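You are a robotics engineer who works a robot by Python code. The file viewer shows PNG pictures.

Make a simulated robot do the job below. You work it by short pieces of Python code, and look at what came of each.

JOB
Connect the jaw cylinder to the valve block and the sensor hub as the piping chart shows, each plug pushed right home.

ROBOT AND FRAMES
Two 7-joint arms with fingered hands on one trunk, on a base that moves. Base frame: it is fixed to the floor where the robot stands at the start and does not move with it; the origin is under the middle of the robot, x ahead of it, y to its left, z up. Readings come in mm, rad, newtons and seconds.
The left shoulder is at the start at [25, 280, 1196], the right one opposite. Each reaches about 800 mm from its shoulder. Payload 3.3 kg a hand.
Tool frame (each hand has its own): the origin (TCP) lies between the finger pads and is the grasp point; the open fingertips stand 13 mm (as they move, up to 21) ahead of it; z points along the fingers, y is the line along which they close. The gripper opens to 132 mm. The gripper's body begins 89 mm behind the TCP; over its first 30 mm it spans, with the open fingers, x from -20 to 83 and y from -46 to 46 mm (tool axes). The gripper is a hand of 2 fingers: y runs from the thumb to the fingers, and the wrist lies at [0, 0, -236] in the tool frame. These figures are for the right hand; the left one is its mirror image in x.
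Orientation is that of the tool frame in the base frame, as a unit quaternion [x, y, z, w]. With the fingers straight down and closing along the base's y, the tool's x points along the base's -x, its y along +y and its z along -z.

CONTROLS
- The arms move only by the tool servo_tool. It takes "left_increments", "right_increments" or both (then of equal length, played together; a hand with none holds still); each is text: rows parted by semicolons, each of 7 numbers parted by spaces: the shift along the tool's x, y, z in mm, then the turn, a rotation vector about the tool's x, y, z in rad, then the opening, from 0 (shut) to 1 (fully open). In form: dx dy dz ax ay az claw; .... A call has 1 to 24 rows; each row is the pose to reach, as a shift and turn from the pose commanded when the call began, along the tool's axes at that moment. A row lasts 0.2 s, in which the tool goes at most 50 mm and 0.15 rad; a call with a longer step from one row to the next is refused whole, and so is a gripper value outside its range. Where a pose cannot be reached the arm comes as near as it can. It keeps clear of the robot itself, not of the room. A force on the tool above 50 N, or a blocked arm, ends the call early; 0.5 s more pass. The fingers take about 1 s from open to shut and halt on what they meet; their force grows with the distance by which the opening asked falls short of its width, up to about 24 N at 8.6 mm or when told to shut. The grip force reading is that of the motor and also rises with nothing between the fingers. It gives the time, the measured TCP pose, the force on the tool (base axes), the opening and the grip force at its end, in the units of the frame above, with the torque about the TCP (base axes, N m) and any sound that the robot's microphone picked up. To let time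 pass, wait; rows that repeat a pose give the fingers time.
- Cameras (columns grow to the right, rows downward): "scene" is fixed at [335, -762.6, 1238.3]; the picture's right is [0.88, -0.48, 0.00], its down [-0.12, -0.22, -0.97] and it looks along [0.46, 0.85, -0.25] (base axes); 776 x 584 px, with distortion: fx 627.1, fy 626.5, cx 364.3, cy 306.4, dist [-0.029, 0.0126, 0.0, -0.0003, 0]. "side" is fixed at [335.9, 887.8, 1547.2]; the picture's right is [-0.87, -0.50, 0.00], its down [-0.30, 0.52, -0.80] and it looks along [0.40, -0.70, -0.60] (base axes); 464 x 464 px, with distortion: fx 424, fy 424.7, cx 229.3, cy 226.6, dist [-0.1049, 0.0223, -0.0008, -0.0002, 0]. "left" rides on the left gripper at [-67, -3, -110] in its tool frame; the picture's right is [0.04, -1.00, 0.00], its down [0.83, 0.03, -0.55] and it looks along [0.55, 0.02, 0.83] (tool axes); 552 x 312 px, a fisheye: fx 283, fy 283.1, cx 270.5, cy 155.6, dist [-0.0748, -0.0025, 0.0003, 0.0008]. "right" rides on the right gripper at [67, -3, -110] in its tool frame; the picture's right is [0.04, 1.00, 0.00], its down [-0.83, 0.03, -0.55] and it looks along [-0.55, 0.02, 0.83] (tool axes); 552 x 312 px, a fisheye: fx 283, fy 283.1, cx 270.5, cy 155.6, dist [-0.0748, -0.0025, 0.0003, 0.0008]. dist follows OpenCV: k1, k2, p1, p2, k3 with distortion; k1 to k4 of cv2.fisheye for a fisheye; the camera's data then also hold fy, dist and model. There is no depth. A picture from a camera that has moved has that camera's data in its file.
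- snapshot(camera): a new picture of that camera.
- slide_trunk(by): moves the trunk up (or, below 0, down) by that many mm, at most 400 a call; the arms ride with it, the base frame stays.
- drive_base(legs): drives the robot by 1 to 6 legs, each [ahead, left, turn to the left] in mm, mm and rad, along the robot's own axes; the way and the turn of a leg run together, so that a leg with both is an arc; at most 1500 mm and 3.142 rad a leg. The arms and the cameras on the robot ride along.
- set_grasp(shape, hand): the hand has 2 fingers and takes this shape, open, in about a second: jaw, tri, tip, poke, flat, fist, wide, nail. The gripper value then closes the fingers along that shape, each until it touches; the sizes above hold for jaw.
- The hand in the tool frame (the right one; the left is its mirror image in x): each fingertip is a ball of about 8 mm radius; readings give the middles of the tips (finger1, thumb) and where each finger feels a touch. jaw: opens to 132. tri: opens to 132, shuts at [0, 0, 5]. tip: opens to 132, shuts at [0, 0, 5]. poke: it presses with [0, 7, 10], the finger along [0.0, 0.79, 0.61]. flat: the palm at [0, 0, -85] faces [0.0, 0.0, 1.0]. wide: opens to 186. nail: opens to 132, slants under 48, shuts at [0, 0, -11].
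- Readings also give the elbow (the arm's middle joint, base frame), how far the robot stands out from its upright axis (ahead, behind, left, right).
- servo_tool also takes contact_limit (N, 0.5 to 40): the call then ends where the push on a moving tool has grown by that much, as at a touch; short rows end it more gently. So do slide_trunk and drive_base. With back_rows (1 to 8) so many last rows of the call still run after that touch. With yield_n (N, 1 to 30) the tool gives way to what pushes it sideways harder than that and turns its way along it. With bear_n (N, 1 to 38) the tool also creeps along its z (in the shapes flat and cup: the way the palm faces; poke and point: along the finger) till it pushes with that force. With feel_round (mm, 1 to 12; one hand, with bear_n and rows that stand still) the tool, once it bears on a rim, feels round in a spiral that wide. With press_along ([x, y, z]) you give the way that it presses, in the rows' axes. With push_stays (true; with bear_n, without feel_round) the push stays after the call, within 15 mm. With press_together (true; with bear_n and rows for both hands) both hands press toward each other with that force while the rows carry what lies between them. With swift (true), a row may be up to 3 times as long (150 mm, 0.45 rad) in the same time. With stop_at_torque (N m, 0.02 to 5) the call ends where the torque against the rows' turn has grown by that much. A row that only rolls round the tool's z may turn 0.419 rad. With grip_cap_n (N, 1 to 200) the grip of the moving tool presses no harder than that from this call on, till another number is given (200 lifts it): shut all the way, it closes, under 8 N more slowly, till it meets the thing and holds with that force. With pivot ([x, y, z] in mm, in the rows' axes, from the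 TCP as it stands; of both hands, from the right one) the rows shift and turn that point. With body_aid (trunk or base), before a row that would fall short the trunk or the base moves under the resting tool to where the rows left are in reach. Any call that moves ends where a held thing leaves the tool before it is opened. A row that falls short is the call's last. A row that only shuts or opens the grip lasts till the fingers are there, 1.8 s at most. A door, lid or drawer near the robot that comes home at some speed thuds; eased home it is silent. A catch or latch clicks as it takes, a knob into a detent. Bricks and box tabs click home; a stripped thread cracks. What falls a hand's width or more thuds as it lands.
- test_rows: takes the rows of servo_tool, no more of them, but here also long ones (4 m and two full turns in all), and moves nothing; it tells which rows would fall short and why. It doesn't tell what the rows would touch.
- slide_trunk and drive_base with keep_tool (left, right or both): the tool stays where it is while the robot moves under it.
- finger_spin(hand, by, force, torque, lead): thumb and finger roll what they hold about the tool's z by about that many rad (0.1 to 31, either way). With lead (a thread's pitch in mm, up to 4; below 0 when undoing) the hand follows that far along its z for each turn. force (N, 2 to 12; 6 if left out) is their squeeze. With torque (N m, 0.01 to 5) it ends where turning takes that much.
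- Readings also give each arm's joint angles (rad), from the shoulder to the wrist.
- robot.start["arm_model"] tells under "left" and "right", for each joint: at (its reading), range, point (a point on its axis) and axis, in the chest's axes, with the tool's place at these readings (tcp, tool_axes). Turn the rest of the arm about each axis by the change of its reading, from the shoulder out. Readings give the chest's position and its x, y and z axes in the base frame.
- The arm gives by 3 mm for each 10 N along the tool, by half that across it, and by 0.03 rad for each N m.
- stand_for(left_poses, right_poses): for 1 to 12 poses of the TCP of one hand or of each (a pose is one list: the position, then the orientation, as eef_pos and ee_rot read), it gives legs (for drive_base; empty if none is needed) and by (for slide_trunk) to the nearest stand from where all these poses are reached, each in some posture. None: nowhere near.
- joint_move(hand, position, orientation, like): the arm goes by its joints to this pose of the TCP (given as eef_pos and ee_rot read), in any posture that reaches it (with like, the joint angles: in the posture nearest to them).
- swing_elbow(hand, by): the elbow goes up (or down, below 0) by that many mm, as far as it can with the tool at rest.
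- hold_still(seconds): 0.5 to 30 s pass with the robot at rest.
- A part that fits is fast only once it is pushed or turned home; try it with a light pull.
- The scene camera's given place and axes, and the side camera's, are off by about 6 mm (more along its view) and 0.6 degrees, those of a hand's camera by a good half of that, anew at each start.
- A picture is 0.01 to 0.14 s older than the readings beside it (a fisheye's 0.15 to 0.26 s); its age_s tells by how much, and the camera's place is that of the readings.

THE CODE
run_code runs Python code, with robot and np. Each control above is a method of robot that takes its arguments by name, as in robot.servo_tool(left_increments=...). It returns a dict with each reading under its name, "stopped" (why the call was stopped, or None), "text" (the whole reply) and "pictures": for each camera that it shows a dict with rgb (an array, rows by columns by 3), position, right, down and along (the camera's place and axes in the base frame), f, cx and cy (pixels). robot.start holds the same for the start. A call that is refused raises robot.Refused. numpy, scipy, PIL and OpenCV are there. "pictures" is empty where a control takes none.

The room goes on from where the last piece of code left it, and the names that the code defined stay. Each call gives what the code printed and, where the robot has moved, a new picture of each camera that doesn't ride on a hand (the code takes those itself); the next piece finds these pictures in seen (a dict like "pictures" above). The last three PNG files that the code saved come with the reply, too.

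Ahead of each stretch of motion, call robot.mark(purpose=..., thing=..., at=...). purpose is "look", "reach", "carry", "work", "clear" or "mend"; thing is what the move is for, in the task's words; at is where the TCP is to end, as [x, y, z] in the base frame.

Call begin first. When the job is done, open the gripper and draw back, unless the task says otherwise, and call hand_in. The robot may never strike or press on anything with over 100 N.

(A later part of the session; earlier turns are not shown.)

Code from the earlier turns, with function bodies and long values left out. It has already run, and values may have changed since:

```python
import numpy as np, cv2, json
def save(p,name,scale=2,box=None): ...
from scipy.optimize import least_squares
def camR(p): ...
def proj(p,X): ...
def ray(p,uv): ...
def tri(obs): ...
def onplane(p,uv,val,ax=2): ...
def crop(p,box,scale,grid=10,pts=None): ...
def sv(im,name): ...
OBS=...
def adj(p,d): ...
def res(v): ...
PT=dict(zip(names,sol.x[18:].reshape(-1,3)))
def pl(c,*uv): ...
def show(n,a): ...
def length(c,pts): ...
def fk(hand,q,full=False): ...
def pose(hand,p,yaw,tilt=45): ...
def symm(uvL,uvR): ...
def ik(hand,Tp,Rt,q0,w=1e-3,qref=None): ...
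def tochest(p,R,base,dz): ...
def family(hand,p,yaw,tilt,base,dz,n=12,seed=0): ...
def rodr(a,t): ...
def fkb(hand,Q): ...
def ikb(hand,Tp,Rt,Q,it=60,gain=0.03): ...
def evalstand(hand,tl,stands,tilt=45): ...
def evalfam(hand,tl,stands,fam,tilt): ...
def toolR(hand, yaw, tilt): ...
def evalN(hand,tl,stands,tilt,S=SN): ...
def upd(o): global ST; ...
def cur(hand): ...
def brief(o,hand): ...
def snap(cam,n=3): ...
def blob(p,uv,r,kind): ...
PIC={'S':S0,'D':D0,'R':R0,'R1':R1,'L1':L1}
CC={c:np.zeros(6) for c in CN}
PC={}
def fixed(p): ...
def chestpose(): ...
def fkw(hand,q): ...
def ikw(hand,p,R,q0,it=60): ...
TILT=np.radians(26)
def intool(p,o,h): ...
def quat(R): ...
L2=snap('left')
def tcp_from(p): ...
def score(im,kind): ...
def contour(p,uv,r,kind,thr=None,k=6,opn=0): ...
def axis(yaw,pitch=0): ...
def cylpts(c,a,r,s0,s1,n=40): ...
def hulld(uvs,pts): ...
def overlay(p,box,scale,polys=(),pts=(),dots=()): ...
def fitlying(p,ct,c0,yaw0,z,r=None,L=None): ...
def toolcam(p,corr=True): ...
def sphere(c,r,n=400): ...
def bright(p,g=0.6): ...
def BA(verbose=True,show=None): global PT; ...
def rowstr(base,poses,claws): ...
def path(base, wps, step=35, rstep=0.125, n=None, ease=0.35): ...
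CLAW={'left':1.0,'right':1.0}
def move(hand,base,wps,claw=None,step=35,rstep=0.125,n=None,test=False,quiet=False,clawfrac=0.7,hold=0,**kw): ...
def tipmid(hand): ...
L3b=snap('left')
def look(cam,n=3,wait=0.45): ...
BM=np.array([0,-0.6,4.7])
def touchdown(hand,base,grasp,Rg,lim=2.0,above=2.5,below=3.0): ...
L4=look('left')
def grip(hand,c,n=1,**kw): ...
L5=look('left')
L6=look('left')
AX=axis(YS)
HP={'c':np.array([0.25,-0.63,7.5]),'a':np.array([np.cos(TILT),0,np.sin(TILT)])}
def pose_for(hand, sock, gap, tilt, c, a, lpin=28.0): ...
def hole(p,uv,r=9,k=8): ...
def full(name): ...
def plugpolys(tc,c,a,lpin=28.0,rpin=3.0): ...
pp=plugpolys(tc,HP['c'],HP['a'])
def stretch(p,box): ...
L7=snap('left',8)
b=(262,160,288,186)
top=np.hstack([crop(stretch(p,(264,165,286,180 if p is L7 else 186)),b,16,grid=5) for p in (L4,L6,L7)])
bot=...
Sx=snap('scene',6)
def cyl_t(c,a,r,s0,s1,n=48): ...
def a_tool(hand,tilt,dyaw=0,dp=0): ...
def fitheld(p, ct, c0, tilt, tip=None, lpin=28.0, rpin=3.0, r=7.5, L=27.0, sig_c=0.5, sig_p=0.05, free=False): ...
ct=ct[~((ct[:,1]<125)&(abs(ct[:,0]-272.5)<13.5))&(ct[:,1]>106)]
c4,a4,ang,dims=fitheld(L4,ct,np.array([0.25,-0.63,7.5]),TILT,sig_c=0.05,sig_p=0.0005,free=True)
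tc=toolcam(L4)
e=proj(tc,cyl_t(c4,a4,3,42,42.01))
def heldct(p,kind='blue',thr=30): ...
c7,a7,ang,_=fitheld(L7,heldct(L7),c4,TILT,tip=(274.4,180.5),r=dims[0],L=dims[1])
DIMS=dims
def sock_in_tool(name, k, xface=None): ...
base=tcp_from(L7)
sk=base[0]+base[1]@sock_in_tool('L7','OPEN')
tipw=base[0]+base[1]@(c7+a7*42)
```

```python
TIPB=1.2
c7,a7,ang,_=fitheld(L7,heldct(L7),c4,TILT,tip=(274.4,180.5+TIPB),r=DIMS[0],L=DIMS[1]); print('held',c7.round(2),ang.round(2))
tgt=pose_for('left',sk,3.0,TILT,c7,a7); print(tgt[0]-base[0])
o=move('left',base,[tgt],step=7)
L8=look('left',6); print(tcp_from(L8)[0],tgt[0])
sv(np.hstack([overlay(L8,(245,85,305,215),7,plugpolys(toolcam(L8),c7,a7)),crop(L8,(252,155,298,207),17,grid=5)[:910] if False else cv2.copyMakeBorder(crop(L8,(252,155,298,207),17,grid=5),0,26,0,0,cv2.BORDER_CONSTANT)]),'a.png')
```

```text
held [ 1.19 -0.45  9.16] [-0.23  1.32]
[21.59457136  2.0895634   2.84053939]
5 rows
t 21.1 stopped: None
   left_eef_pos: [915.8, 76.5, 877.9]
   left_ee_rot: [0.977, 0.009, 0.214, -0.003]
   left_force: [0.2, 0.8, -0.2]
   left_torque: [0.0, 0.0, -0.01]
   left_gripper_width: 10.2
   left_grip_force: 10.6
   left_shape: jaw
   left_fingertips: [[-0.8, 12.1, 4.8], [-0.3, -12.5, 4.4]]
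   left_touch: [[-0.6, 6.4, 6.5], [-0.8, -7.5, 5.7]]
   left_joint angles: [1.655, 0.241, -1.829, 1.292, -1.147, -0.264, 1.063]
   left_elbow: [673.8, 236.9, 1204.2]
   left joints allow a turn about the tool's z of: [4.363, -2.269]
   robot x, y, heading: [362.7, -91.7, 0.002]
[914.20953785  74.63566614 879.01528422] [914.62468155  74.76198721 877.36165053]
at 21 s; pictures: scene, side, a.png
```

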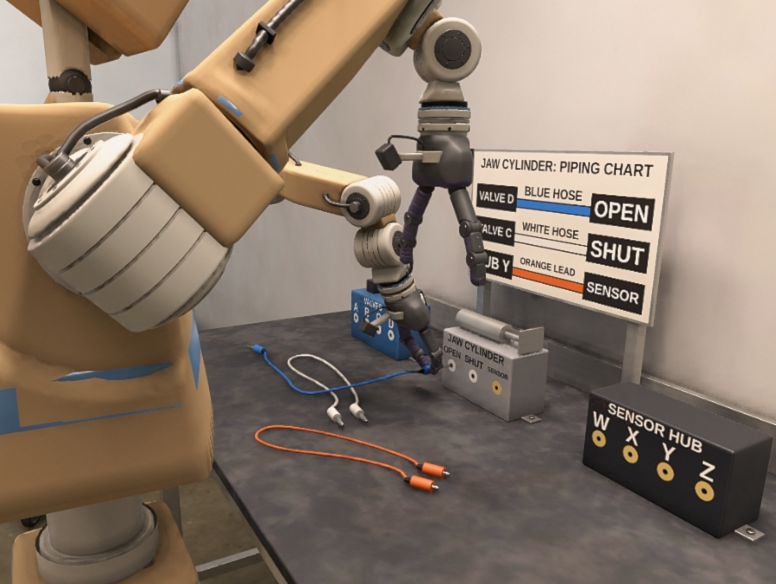

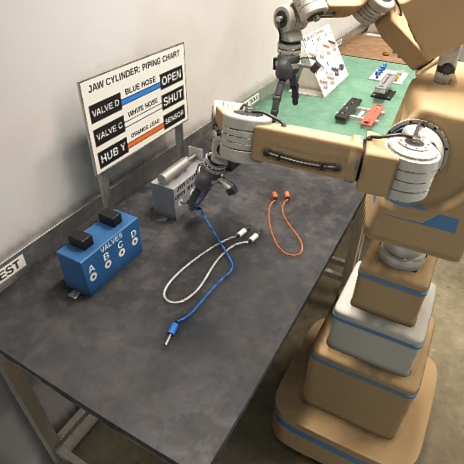

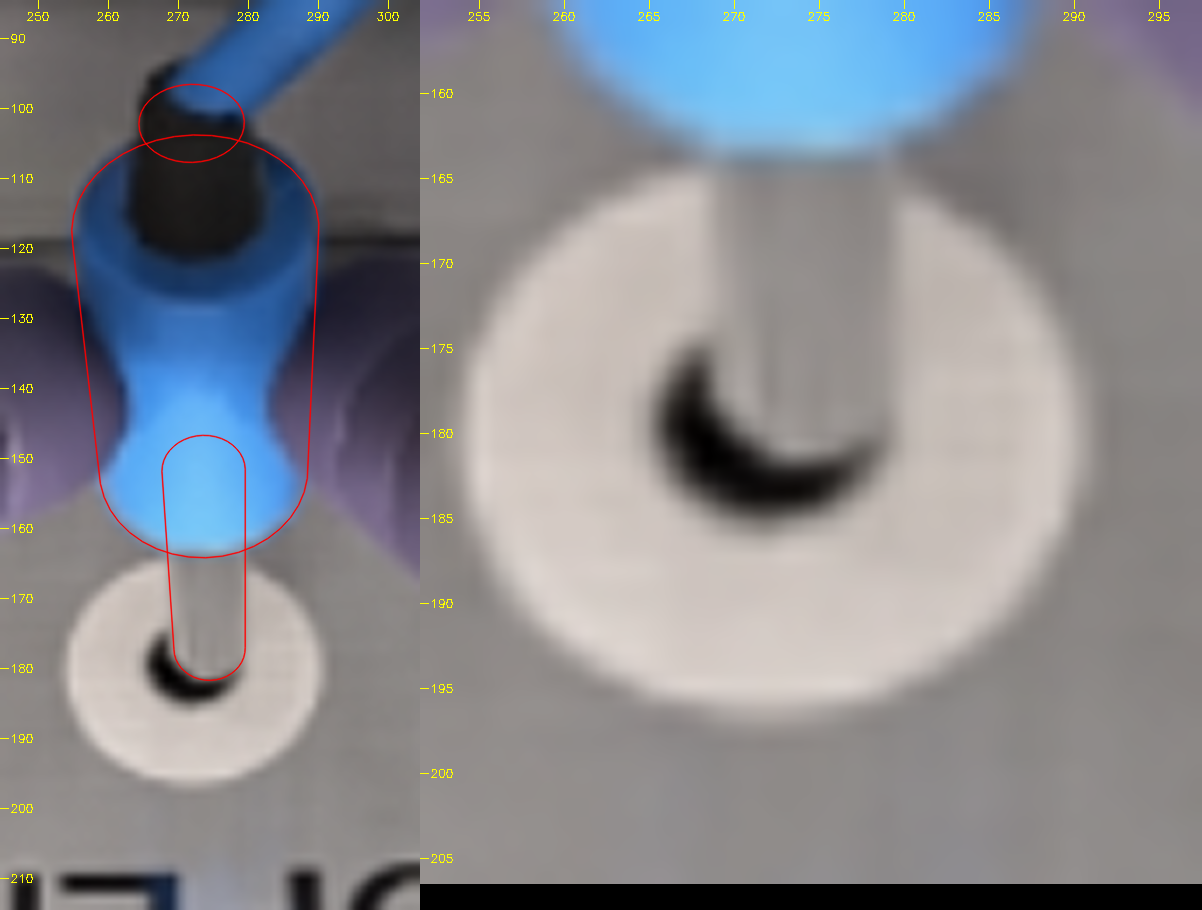

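```python
def ringpts(c,r,n=90):
    t=np.linspace(0,2*np.pi,n,endpoint=False); u=np.array([-AX[1],AX[0],0]); return np.array(c)+r*(np.outer(np.cos(t),u)+np.outer(np.sin(t),[0,0,1.]))
def ringedge(p,uv,rad,kind='white',skip=None):
    # radial edge points of the ring's outer rim
    w=p['rgb'].astype(np.float32); s=w.mean(2) if kind=='white' else w[...,0]-w[...,2]; out=[]
    for t in np.linspace(0,2*np.pi,72,endpoint=False):
        d=np.array([np.cos(t),np.sin(t)*0.9])
        if skip is not None and skip(np.degrees(t)): continue
        rr=np.arange(rad-4,rad+4,0.1); P=(np.array(uv)+np.outer(rr,d)).astype(np.float32)
        v=cv2.remap(s,P[:,0][None],P[:,1][None],cv2.INTER_CUBIC)[0]; a,b=v[:8].mean(),v[-8:].mean()
        if a-b<20: continue
        i=np.argmax(v<(a+b)/2); out.append(P[i]-d*0.05)
    return np.array(out,float)
def fitring(pf,pts,c0,r=None,rng=None):
    def f(v):
        e=hulld(proj(pf,ringpts(v[:3],v[3])),pts)
        return np.r_[e,(v[3]-r)*100 if r else (np.linalg.norm(v[:3]-pf['position'])-rng)*10]
    s=least_squares(f,np.r_[c0,r or 11],loss='cauchy',f_scale=0.3); return s.x,np.median(abs(s.fun))
v,e=fitring(full('L7'),ringedge(L7,(279.1,196.2),17),PT['OPEN'],rng=np.linalg.norm(PT['OPEN']-full('L7')['position'])); print('L7',v.round(2),e,proj(full('L7'),v[:3])); RW=v[3]
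skipup=lambda t: 240<t<300
pf=fixed(L8); v,e=fitring(pf,ringedge(L8,(272.2,180.2),18.3,skip=skipup),PT['OPEN'],r=RW); print('L8',v.round(2),e,proj(pf,v[:3]))
PIC['L8']=L8; OBS['OPEN']['L8']=tuple(proj(pf,v[:3])[0])
def addsocks(name,ks):
    p=PIC[name]; pf=fixed(p)
    for k in ks:
        uv=proj(pf,PT[k])[0]; rp=proj(pf,ringpts(PT[k],11)); r_=int(np.ptp(rp,axis=0).max()/2+4)
        b=np.array(blob(p,uv,r_,'gold' if k in('W','X','Y','Z','SENSOR') else 'white')); M=cv2.moments(rp.astype(np.float32)); off=np.array([M['m10'],M['m01']])/M['m00']-uv
        OBS[k][name]=tuple(b-off); print(k,uv.round(1),(b-off).round(2))
print({k:proj(pf,PT[k])[0].round() for k in ('Dv','C','B','W')})
addsocks('L8',['Dv','C'])
BA(show=['OPEN','SHUT','C','Dv'])
cH,aH,ang,_=fitheld(L8,heldct(L8),c4,TILT,tip=(274.3,181.5),r=DIMS[0],L=DIMS[1],sig_c=0.1); print(cH.round(2),ang)
base=tcp_from(L8); sk=base[0]+base[1]@sock_in_tool('L8','OPEN'); tipw=base[0]+base[1]@(cH+aH*42)
print('ring fit',v[:3].round(2),'socket',sk.round(2),'tip',tipw.round(2),'diff',(sk-tipw).round(2),'axis',(base[1]@aH).round(4))
```

```text
L7 [965.04  76.02 870.3   11.  ] 0.07813755453486237 [[279.16787307 195.79943665]]
L8 [964.99  74.47 870.81  11.  ] 0.07403781926672082 [[272.08661879 179.72804315]]
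{'Dv': array([507., 166.]), 'C': array([530., 164.]), 'B': array([547., 162.]), 'W': array([ -7., 175.])}
Dv [506.6 166. ] [506.05 166.98]
C [530.2 163.6] [529.84 164.57]
cost 52.4 n 149
scene [ 1.74 -8.69 -4.33] [0.5 0.9 1.9] sd [1.8 1.9 2.1] [1.5 1.5 2.2]
side [-5.19  8.48  9.81] [-1.1 -3.9 -2.2] sd [2.2 2.9 2. ] [2.3 1.9 2.5]
left [-1.17  0.    6.28] [ 2.  -2.7  7.1] sd [0.3 0.4 0.6] [2.7 1.5 1.2]
right [-2.79  1.41 -6.41] [ 3.8 -3.1  4.3] sd [0.6 0.6 0.8] [2.8 1.9 1.7]
{'S': 0.42, 'D': 0.33, 'R': 0.55, 'R1': 0.81, 'L1': 0.2, 'L2': 0.23, 'L3': 0.25, 'L7': 0.17, 'L8': 0.09, 'tip0': 1.53, 'tip1': 1.04, 'tip2': 0.54}
{'L2': ([0.2, 0.1, -0.5], [0.0, 0.6, 0.1]), 'L3': ([-0.7, 0.0, 0.5], [-0.3, 0.3, -2.4]), 'L7': ([-0.4, 0.8, -0.0], [0.8, -1.2, 0.8]), 'L8': ([0.9, -0.3, 0.2], [-0.3, -0.4, 0.7])}
  C [962.7 330.4 870.6] [0.8 0.6 0.7]
  Dv [963.2 280.4 870.6] [0.8 0.7 0.7]
  OPEN [964.9  75.6 870.4] [0.8 0.5 0.7]
  SHUT [965.6  15.5 870.5] [0.8 0.5 0.7]
[ 0.23 -0.58  7.53] [-0.40322412  0.55124223]
ring fit [964.99  74.47 870.81] socket [964.87  74.52 870.86] tip [959.53  75.84 871.62] diff [ 5.34 -1.32 -0.76] axis [ 0.9998  0.0129 -0.0153]
at 21 s; pictures: none, as the robot has not moved
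```

```python
robot.mark(purpose='work',thing='blue hose plug into OPEN',at=[float(x) for x in (sk-AX*14-base[1]@cH)])
def feed(hand,base,sk,cH,aH,gaps,lim,lpin=28.0,**kw):
    ps=[(np.array(sk)-AX*(g+lpin+14)-base[1]@cH+ (AX-base[1]@aH)*(lpin+14)*np.clip(1+min(g,0)/lpin,0,1),base[1]) for g in gaps]
    o=upd(robot.servo_tool(**{hand+'_increments':rowstr(base,ps,[CLAW[hand]]*len(ps))},contact_limit=lim,**kw)); brief(o,hand); print('asked end',ps[-1][0].round(1)); return o
o=feed('left',base,sk+[0,0,0.1],cH,aH,[3,1.5,0.5,-0.5,-1.5,-3,-5,-8,-11,-14,-17,-20,-22,-24],5.0)
L9=look('left',4); print(tcp_from(L9)[0])
sv(np.hstack([overlay(L9,(235,85,315,215),7,plugpolys(toolcam(L9),cH,aH)),crop(L9,(235,85,315,215),7)]),'a.png')
```

```text
t 23.8 stopped: stopped in row 11 (left hand): the force on the tool changed by as much as was asked; the commanded pose now lies on the row's line, as far along as the tool got
   left_eef_pos: [932.9, 75.0, 876.9]
   left_ee_rot: [0.976, 0.011, 0.216, -0.004]
   left_force: [4.5, 0.2, -0.6]
   left_torque: [0.01, -0.05, 0.01]
   left_gripper_width: 10.1
   left_grip_force: 17.8
   left_shape: jaw
   left_fingertips: [[0.2, 10.2, 5.4], [-0.1, -12.8, 4.1]]
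   left_touch: [[-1.0, 6.3, 6.2], [-1.2, -7.1, 6.6]]
   left_joint angles: [1.648, 0.208, -1.836, 1.187, -1.121, -0.232, 0.998]
   left_elbow: [678.9, 225.0, 1202.5]
   left joints allow a turn about the tool's z of: [4.363, -5.411]
   robot x, y, heading: [362.8, -91.7, 0.002]
   stopped in row 11 (left hand): the force on the tool changed by as much as was asked; the commanded pose now lies on the row's line, as far along as the tool got
asked end [943.5  73.6 877.8]
[931.25052509  75.53745947 879.0715021 ]
at 24 s; pictures: scene, side, a.png
```

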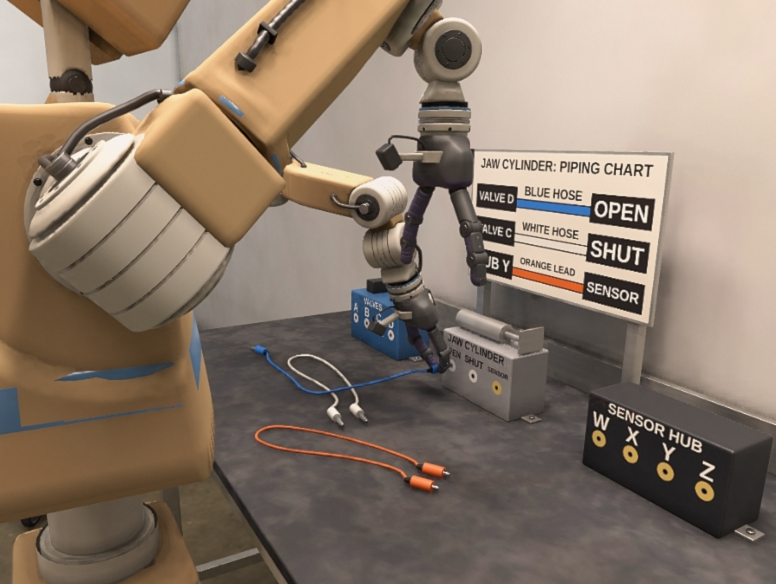

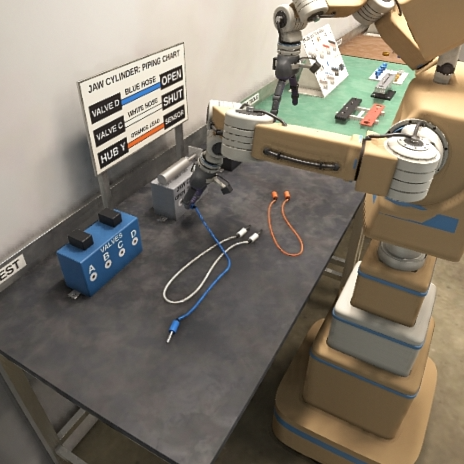

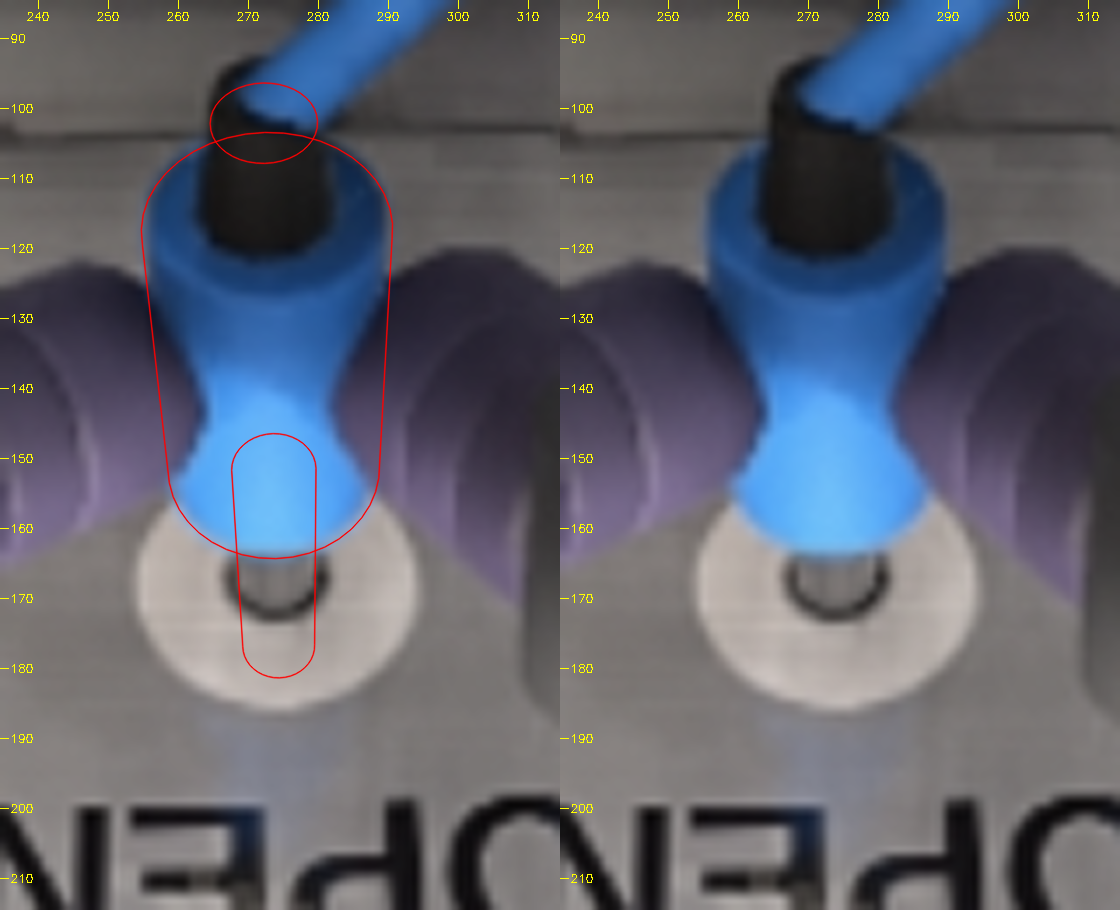

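```python
def depth_of(p,k,uv,rad,skip=lambda t: 200<t<340,kind='white'):
    pf=fixed(p); v,e=fitring(pf,ringedge(p,uv,rad,kind,skip=skip),PT[k],r=11.0); T,R=tcp_from(p)
    return v[:3],R.T@(v[:3]-T),e
w_,t_,e=depth_of(L9,'OPEN',(274,168),20); print(w_.round(2),'ring ahead of plug centre',(t_-cH)@aH,e)
def push(hand,R,ds,lim,**kw):
    d=R.T@AX; txt='; '.join('%.2f %.2f %.2f 0 0 0 %.4f'%(*(d*s),CLAW[hand]) for s in ds)
    o=upd(robot.servo_tool(**{hand+'_increments':txt},contact_limit=lim,**kw)); brief(o,hand); return o
Rn=tcp_from(L9)[1]
o=push('left',Rn,[2,4.5,7,9.5,12,14,15.5,17,18,19,20,21],22)
L10=look('left',4); print(tcp_from(L10)[0])
sv(np.hstack([overlay(L10,(235,75,315,205),7,plugpolys(toolcam(L10),cH,aH)),crop(L10,(235,75,315,205),7)]),'a.png')
```

```text
[964.39  76.6  872.5 ] ring ahead of plug centre 29.77134153525091 0.08051756015677825
t 26.5 stopped: None
   left_eef_pos: [947.1, 76.8, 877.8]
   left_ee_rot: [0.978, 0.009, 0.209, -0.004]
   left_force: [-11.0, 1.1, 2.4]
   left_torque: [0.01, 0.04, 0.03]
   left_gripper_width: 10.2
   left_grip_force: 24.4
   left_shape: jaw
   left_fingertips: [[0.3, 10.7, 4.2], [-0.1, -12.8, 4.1]]
   left_touch: [[-1.8, 5.9, 6.6], [-1.0, -7.1, 5.0]]
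   left_joint angles: [1.641, 0.145, -1.854, 1.014, -1.101, -0.157, 0.906]
   left_elbow: [676.6, 208.1, 1198.7]
   left joints allow a turn about the tool's z of: [4.363, -5.236]
   robot x, y, heading: [362.7, -91.7, 0.002]
[947.13644828  73.74693239 877.71988493]
at 27 s; pictures: scene, side, a.png
```

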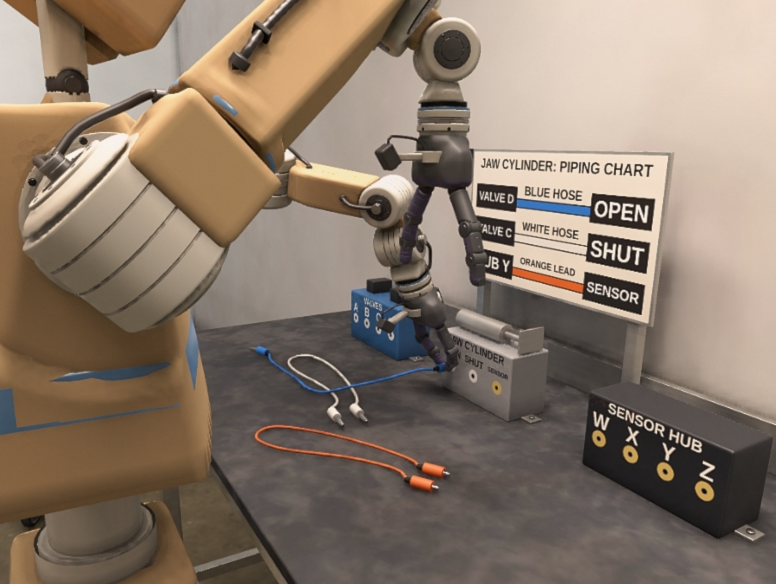

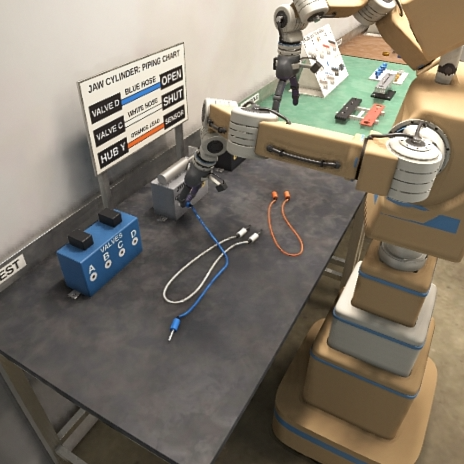

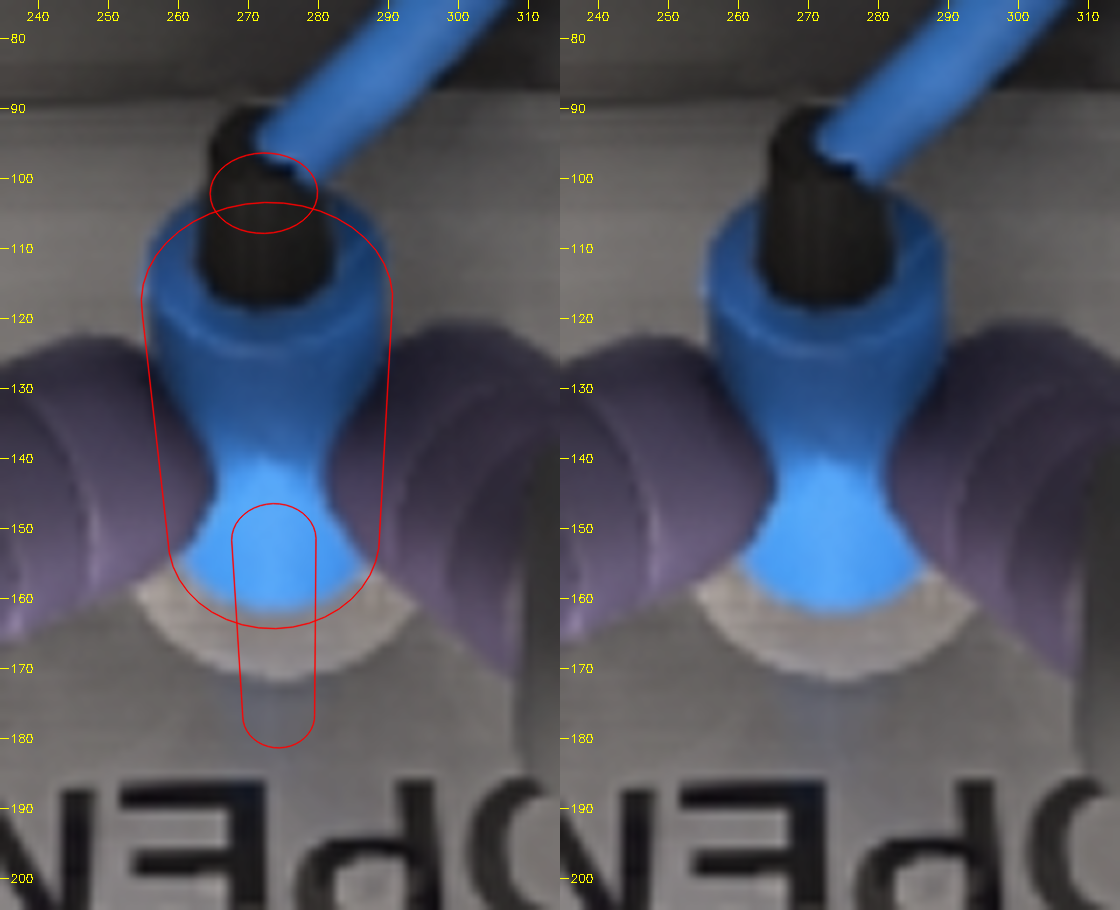

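```python
o=push('left',tcp_from(L10)[1],[0.8,1.6,2.4,3.2,4.0,4.8,5.6],11)
L11=look('left',4); print(tcp_from(L11)[0])
sv(np.hstack([crop(L10,(235,75,315,205),7),crop(L11,(235,75,315,205),7)]),'a.png')
```

```text
t 28.2 stopped: None
   left_eef_pos: [949.7, 76.3, 878.6]
   left_ee_rot: [0.978, 0.009, 0.208, -0.006]
   left_force: [-17.4, 3.1, 4.9]
   left_torque: [-0.01, 0.13, 0.01]
   left_gripper_width: 10.6
   left_grip_force: 24.0
   left_shape: jaw
   left_fingertips: [[0.3, 10.7, 4.2], [-0.1, -12.8, 4.1]]
   left_touch: [[-1.0, 6.4, 5.7], [-0.8, -6.8, 4.2]]
   left_joint angles: [1.637, 0.127, -1.859, 0.97, -1.098, -0.138, 0.885]
   left_elbow: [678.0, 199.0, 1199.4]
   left joints allow a turn about the tool's z of: [4.363, -5.061]
   robot x, y, heading: [359.5, -87.9, -0.003]
   heard: snap
[948.63810364  73.94289466 878.9862274 ]
at 28 s; pictures: scene, side, a.png
```

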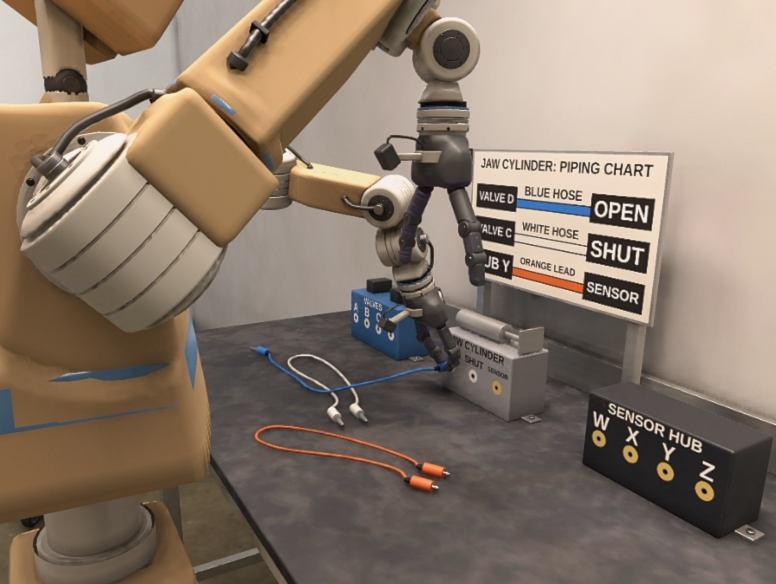

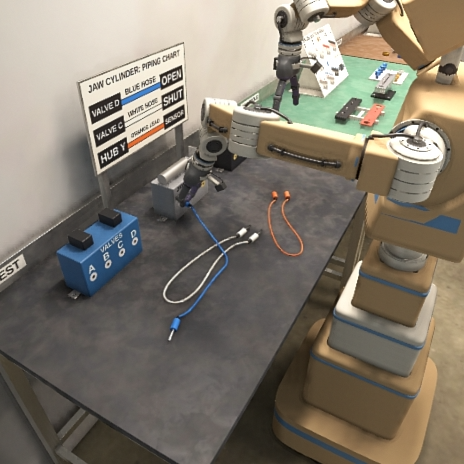

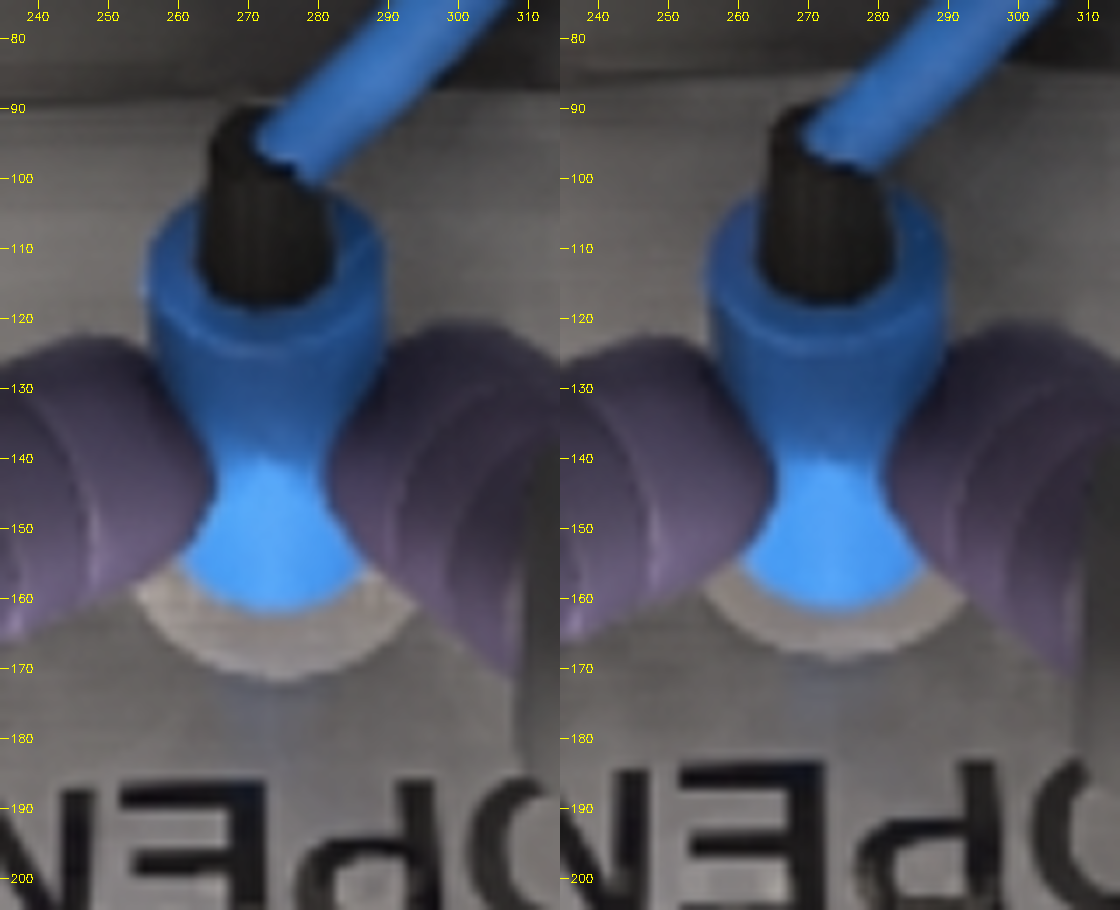

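```python
def back(hand,R,ds,**kw):
    d=R.T@AX; txt='; '.join('%.2f %.2f %.2f 0 0 0 %.4f'%(*(d*s),CLAW[hand]) for s in ds)
    o=upd(robot.servo_tool(**{hand+'_increments':txt},**kw)); brief(o,hand); return o
o=back('left',tcp_from(L11)[1],[-3,-6,-8,-9,-9,-9])
L12=look('left',4); print(tcp_from(L12)[0])
sv(np.hstack([crop(L11,(235,75,315,205),7),crop(L12,(235,75,315,205),7)]),'a.png')
Sx=snap('scene',4); Dx=snap('side',4)
sv(np.hstack([crop(Dx,(150,295,205,355),12),crop(Sx,(235,325,290,385),12)]),'b.png')
```

```text
t 29.5 stopped: None
   left_eef_pos: [948.8, 76.2, 879.3]
   left_ee_rot: [0.977, 0.011, 0.213, -0.003]
   left_force: [-1.0, 2.3, 3.3]
   left_mean force: [-1.83, 1.66, 4.03]
   left_torque: [0.0, -0.02, -0.01]
   left_gripper_width: 10.5
   left_grip_force: 24.4
   left_shape: jaw
   left_fingertips: [[0.3, 10.7, 4.2], [-0.1, -12.8, 4.1]]
   left_touch: [[-1.7, 5.9, 5.7], [-1.2, -7.5, 4.8]]
   left_joint angles: [1.641, 0.154, -1.847, 1.035, -1.1, -0.175, 0.916]
   left_elbow: [675.3, 205.7, 1202.2]
   left joints allow a turn about the tool's z of: [4.363, -5.236]
   robot x, y, heading: [359.7, -87.9, -0.003]
[947.82182345  73.5589819  877.58408013]
at 30 s; pictures: scene, side, a.png, b.png
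```

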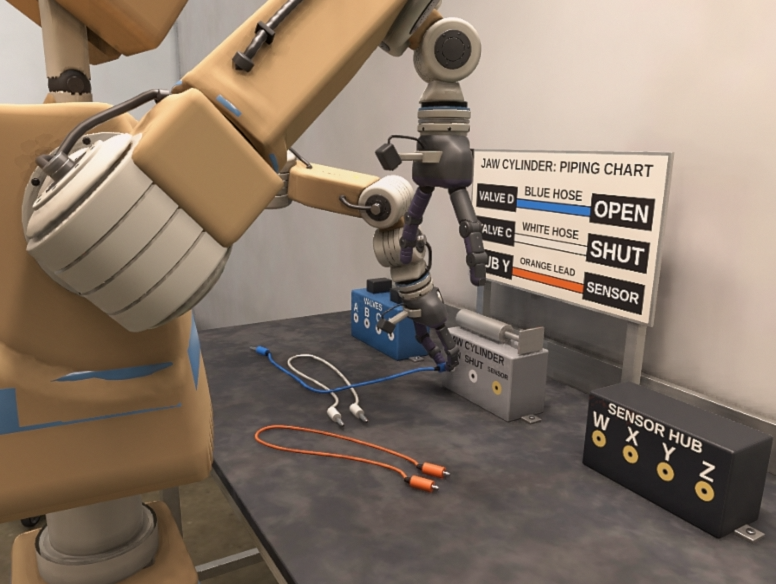

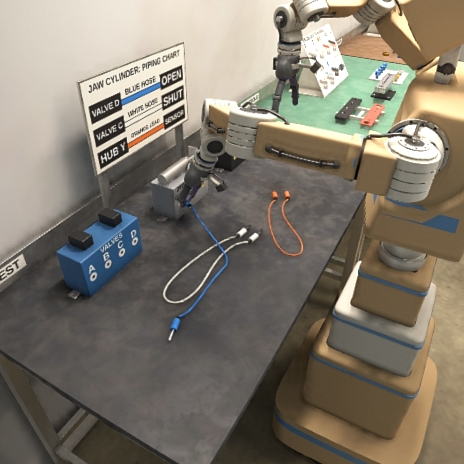

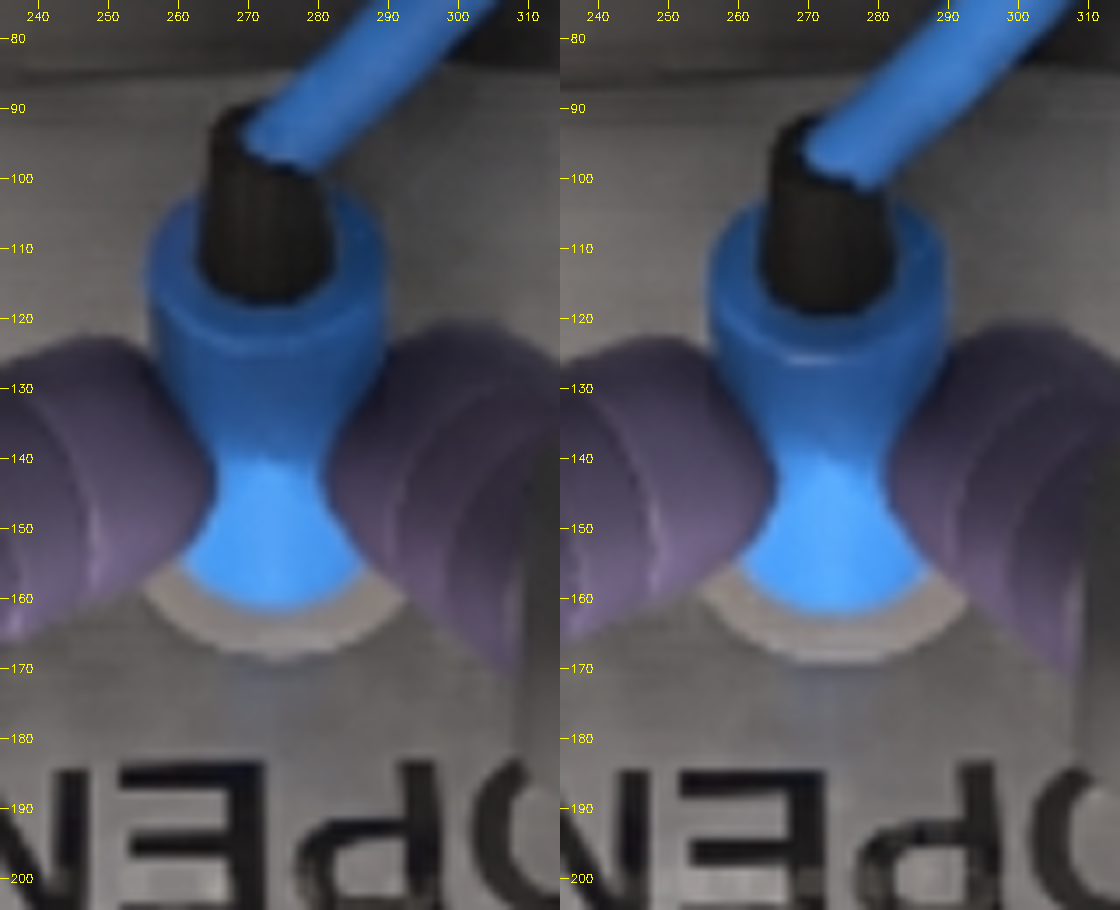

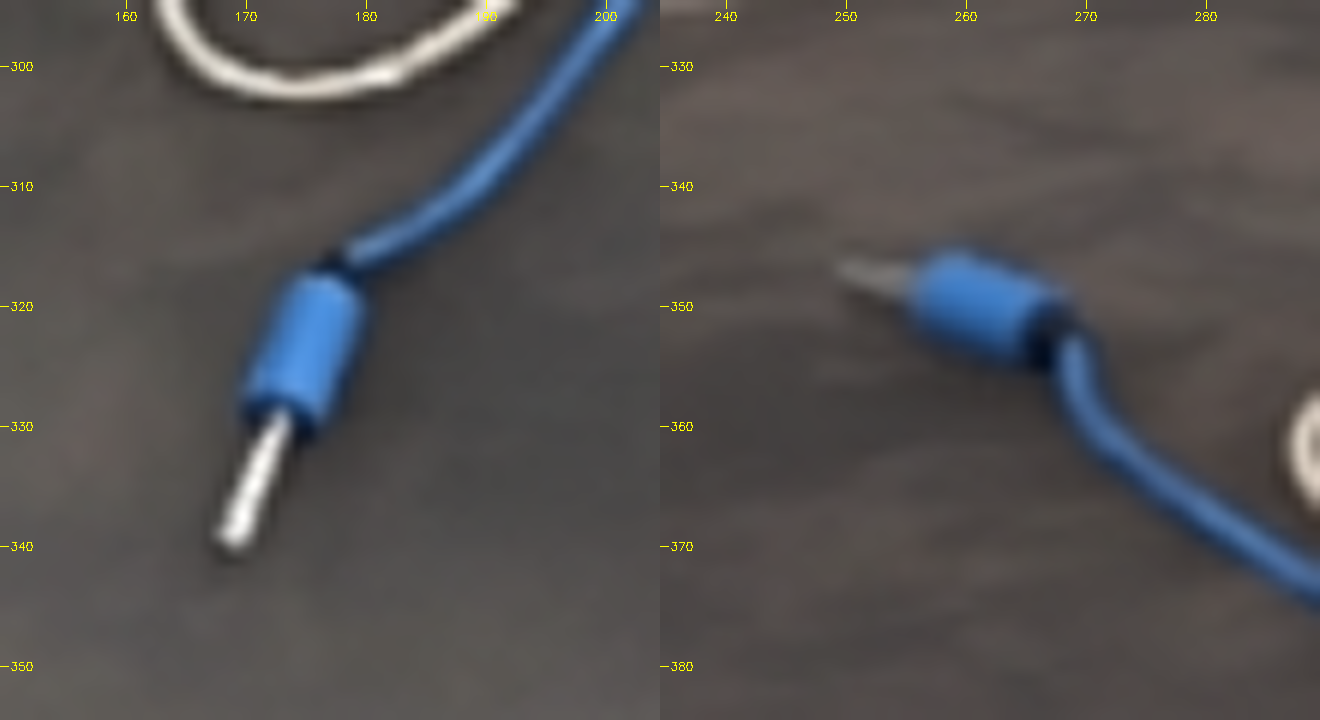

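```python
o=back('left',tcp_from(L12)[1],[-2.5,-5,-5,-5])
L13=look('left',3)
sv(np.hstack([crop(L12,(235,95,315,185),6),crop(L13,(235,95,315,185),6)]),'a.png')
Sx['cam']='scene'; Dx['cam']='side'; ZP=829.3
c=tri([(fixed(Sx),(261.6,350.2)),(fixed(Dx),(174.8,324.2))]); print(c)
a=np.array([onplane(fixed(Dx),u,ZP) for u in [(177.3,316.3),(174.8,324.2),(169,339.3)]]); b=np.array([onplane(fixed(Sx),u,ZP) for u in [(268,353),(261.6,350.2),(249.3,346.8)]])
print(a.round(1),b.round(1)); 
for q in (a,b): d=q[2]-q[0]; print(np.degrees(np.arctan2(d[1],d[0])))
```

```text
t 30.4 stopped: None
   left_eef_pos: [948.5, 76.7, 878.5]
   left_ee_rot: [0.976, 0.01, 0.216, -0.004]
   left_force: [8.9, 1.5, 1.3]
   left_mean force: [8.89, 1.77, 2.23]
   left_torque: [-0.01, -0.07, -0.04]
   left_gripper_width: 10.6
   left_grip_force: 24.4
   left_shape: jaw
   left_fingertips: [[0.3, 10.7, 4.2], [-0.1, -12.8, 4.1]]
   left_touch: [[-1.4, 5.5, 5.5], [-0.6, -6.4, 5.4]]
   left_joint angles: [1.642, 0.169, -1.841, 1.075, -1.103, -0.197, 0.935]
   left_elbow: [677.4, 212.5, 1201.4]
   left joints allow a turn about the tool's z of: [4.363, -5.236]
   robot x, y, heading: [359.7, -87.9, -0.003]
(array([738.79276837, 424.49646573, 830.11918311]), [0.6, 0.6])
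[[748.2 402.6 829.3]
 [740.  423.7 829.3]
 [726.9 462.9 829.3]] [[744.3 402.6 829.3]
 [738.7 425.9 829.3]
 [723.3 459.6 829.3]]
109.45044562402178
110.16996660683985
at 30 s; pictures: scene, side, a.png
```

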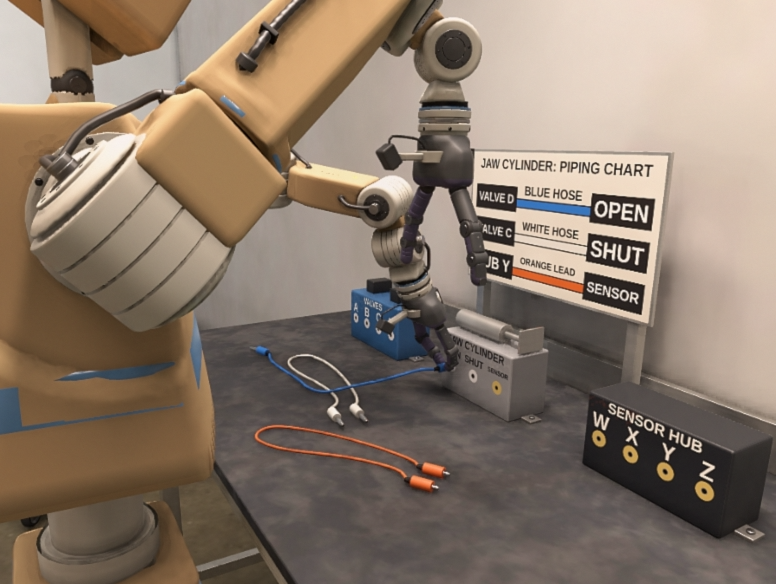

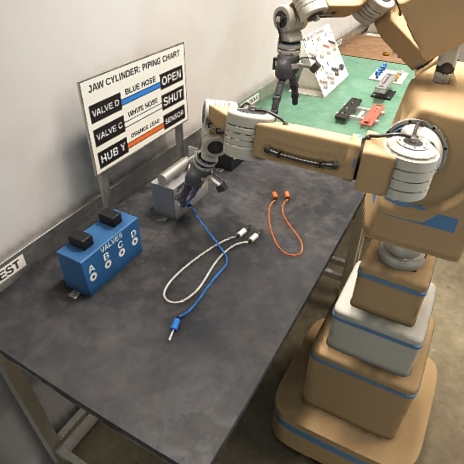

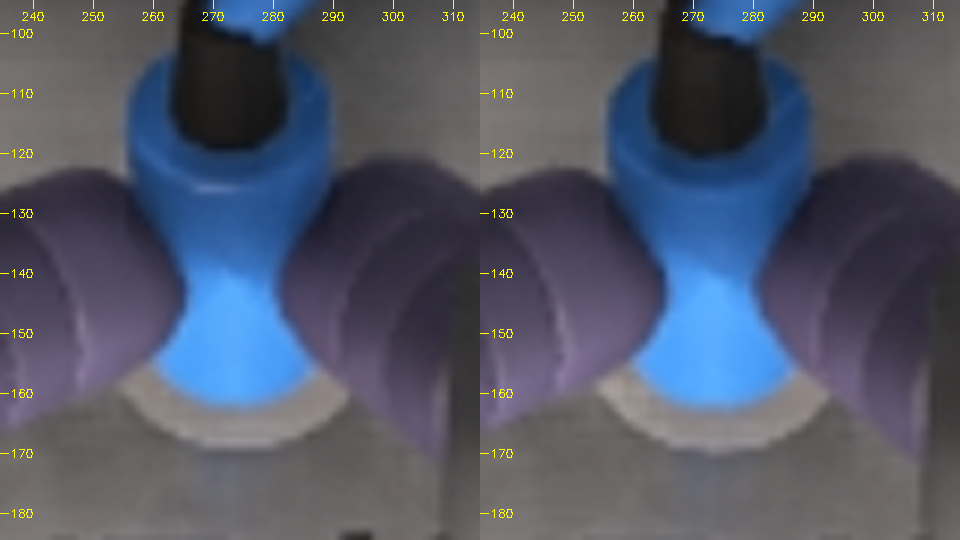

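```python
cb=np.array([739.2,424.3,ZP]); yawb=np.radians(109.8); Rg=toolR('left',yawb,TILT)
def grasp_pose(hand,cb,yaw,tilt,back_=1.5):
    Rg=toolR(hand,yaw,tilt); return cb-axis(yaw)*back_+np.array([0,0,2.2])-Rg@BM,Rg
g,Rg=grasp_pose('left',cb,yawb,TILT)
T,R=tcp_from(L13); base=(T-AX*4.5,R)
wps=[(base[0]+[-22,0,42],R),(np.array([830,230,930.]),toolR('left',np.radians(52),TILT)),(g+[3,-12,50],toolR('left',yawb-0.08,TILT)),(g+[0,0,24],Rg)]
o=move('left',base,wps,step=36,rstep=0.135,test=True)
```

```text
17 rows: every row is in reach
left fingertips at the last pose, as now bent (base frame): [[751.0, 428.0, 857.0], [730.0, 420.0, 857.0]]
at 30 s; pictures: scene, side
```

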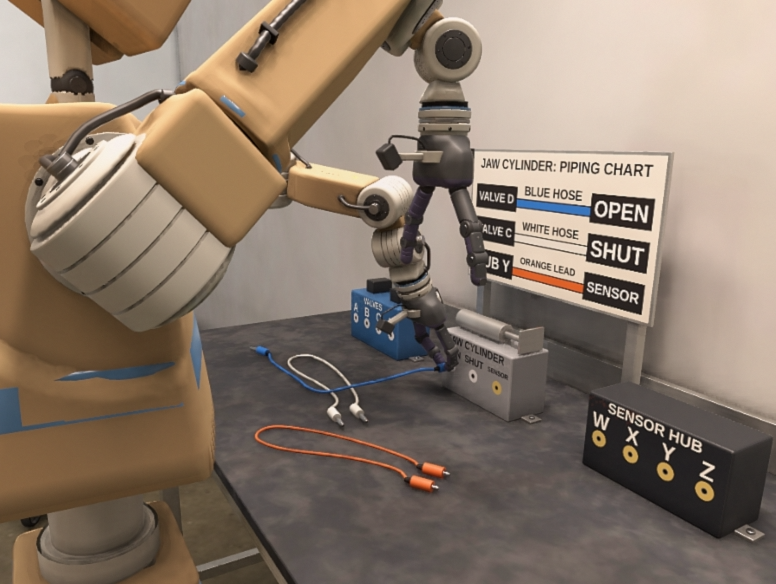

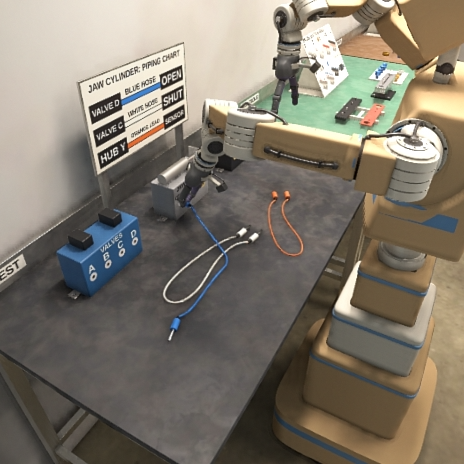

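```python
def release(hand,base,width=28,up=(-18,0,36),thing='plug'):
    end=base[0]+np.array(up,float)
    robot.mark(purpose='clear',thing=thing,at=[float(x) for x in end])
    c=width/132; ps=[base]+path(base,[(end,base[1])],step=16)
    o=upd(robot.servo_tool(**{hand+'_increments':rowstr(base,ps,[c]*len(ps))})); CLAW[hand]=c; brief(o,hand); return (end,base[1])
base=release('left',base,thing='blue hose plug in OPEN')
L14=look('left',3)
robot.mark(purpose='reach',thing='second blue hose plug',at=[float(x) for x in g])
o=move('left',base,wps[1:],step=36,rstep=0.135)
L15=look('left',3); print(tcp_from(L15)[0],wps[-1][0])
save(np.vstack([L14['rgb'],L15['rgb']]),'a.png',2)
```

```text
t 33.4 stopped: None
   left_eef_pos: [925.4, 77.3, 913.4]
   left_ee_rot: [0.977, 0.011, 0.213, -0.005]
   left_force: [-0.1, 0.8, -0.2]
   left_torque: [0.01, -0.05, -0.02]
   left_gripper_width: 31.0
   left_grip_force: 0.1
   left_shape: jaw
   left_fingertips: [[-0.7, 22.1, 4.9], [-0.3, -23.1, 4.4]]
   left_joint angles: [1.71, 0.229, -1.778, 1.248, -1.218, -0.215, 1.035]
   left_elbow: [673.6, 229.1, 1220.8]
   left joints allow a turn about the tool's z of: [4.363, -2.094]
   robot x, y, heading: [359.6, -87.9, -0.003]
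16 rows
t 37.1 stopped: None
   left_eef_pos: [741.2, 422.9, 859.8]
   left_ee_rot: [0.56, 0.796, 0.128, -0.188]
   left_force: [0.0, 0.2, 0.2]
   left_torque: [0.03, 0.0, 0.02]
   left_gripper_width: 28.8
   left_grip_force: 0.3
   left_shape: jaw
   left_fingertips: [[-0.7, 22.1, 4.9], [0.6, -22.0, 5.0]]
   left_joint angles: [1.868, 0.661, -2.41, 1.415, -1.346, 0.087, 2.601]
   left_elbow: [624.2, 354.5, 1240.2]
   left joints allow a turn about the tool's z of: [5.585, -0.349]
   robot x, y, heading: [359.6, -87.9, -0.003]
[741.24099597 422.14856749 859.22894031] [740.97055212 421.15338318 859.72433202]
at 37 s; pictures: scene, side, a.png
```

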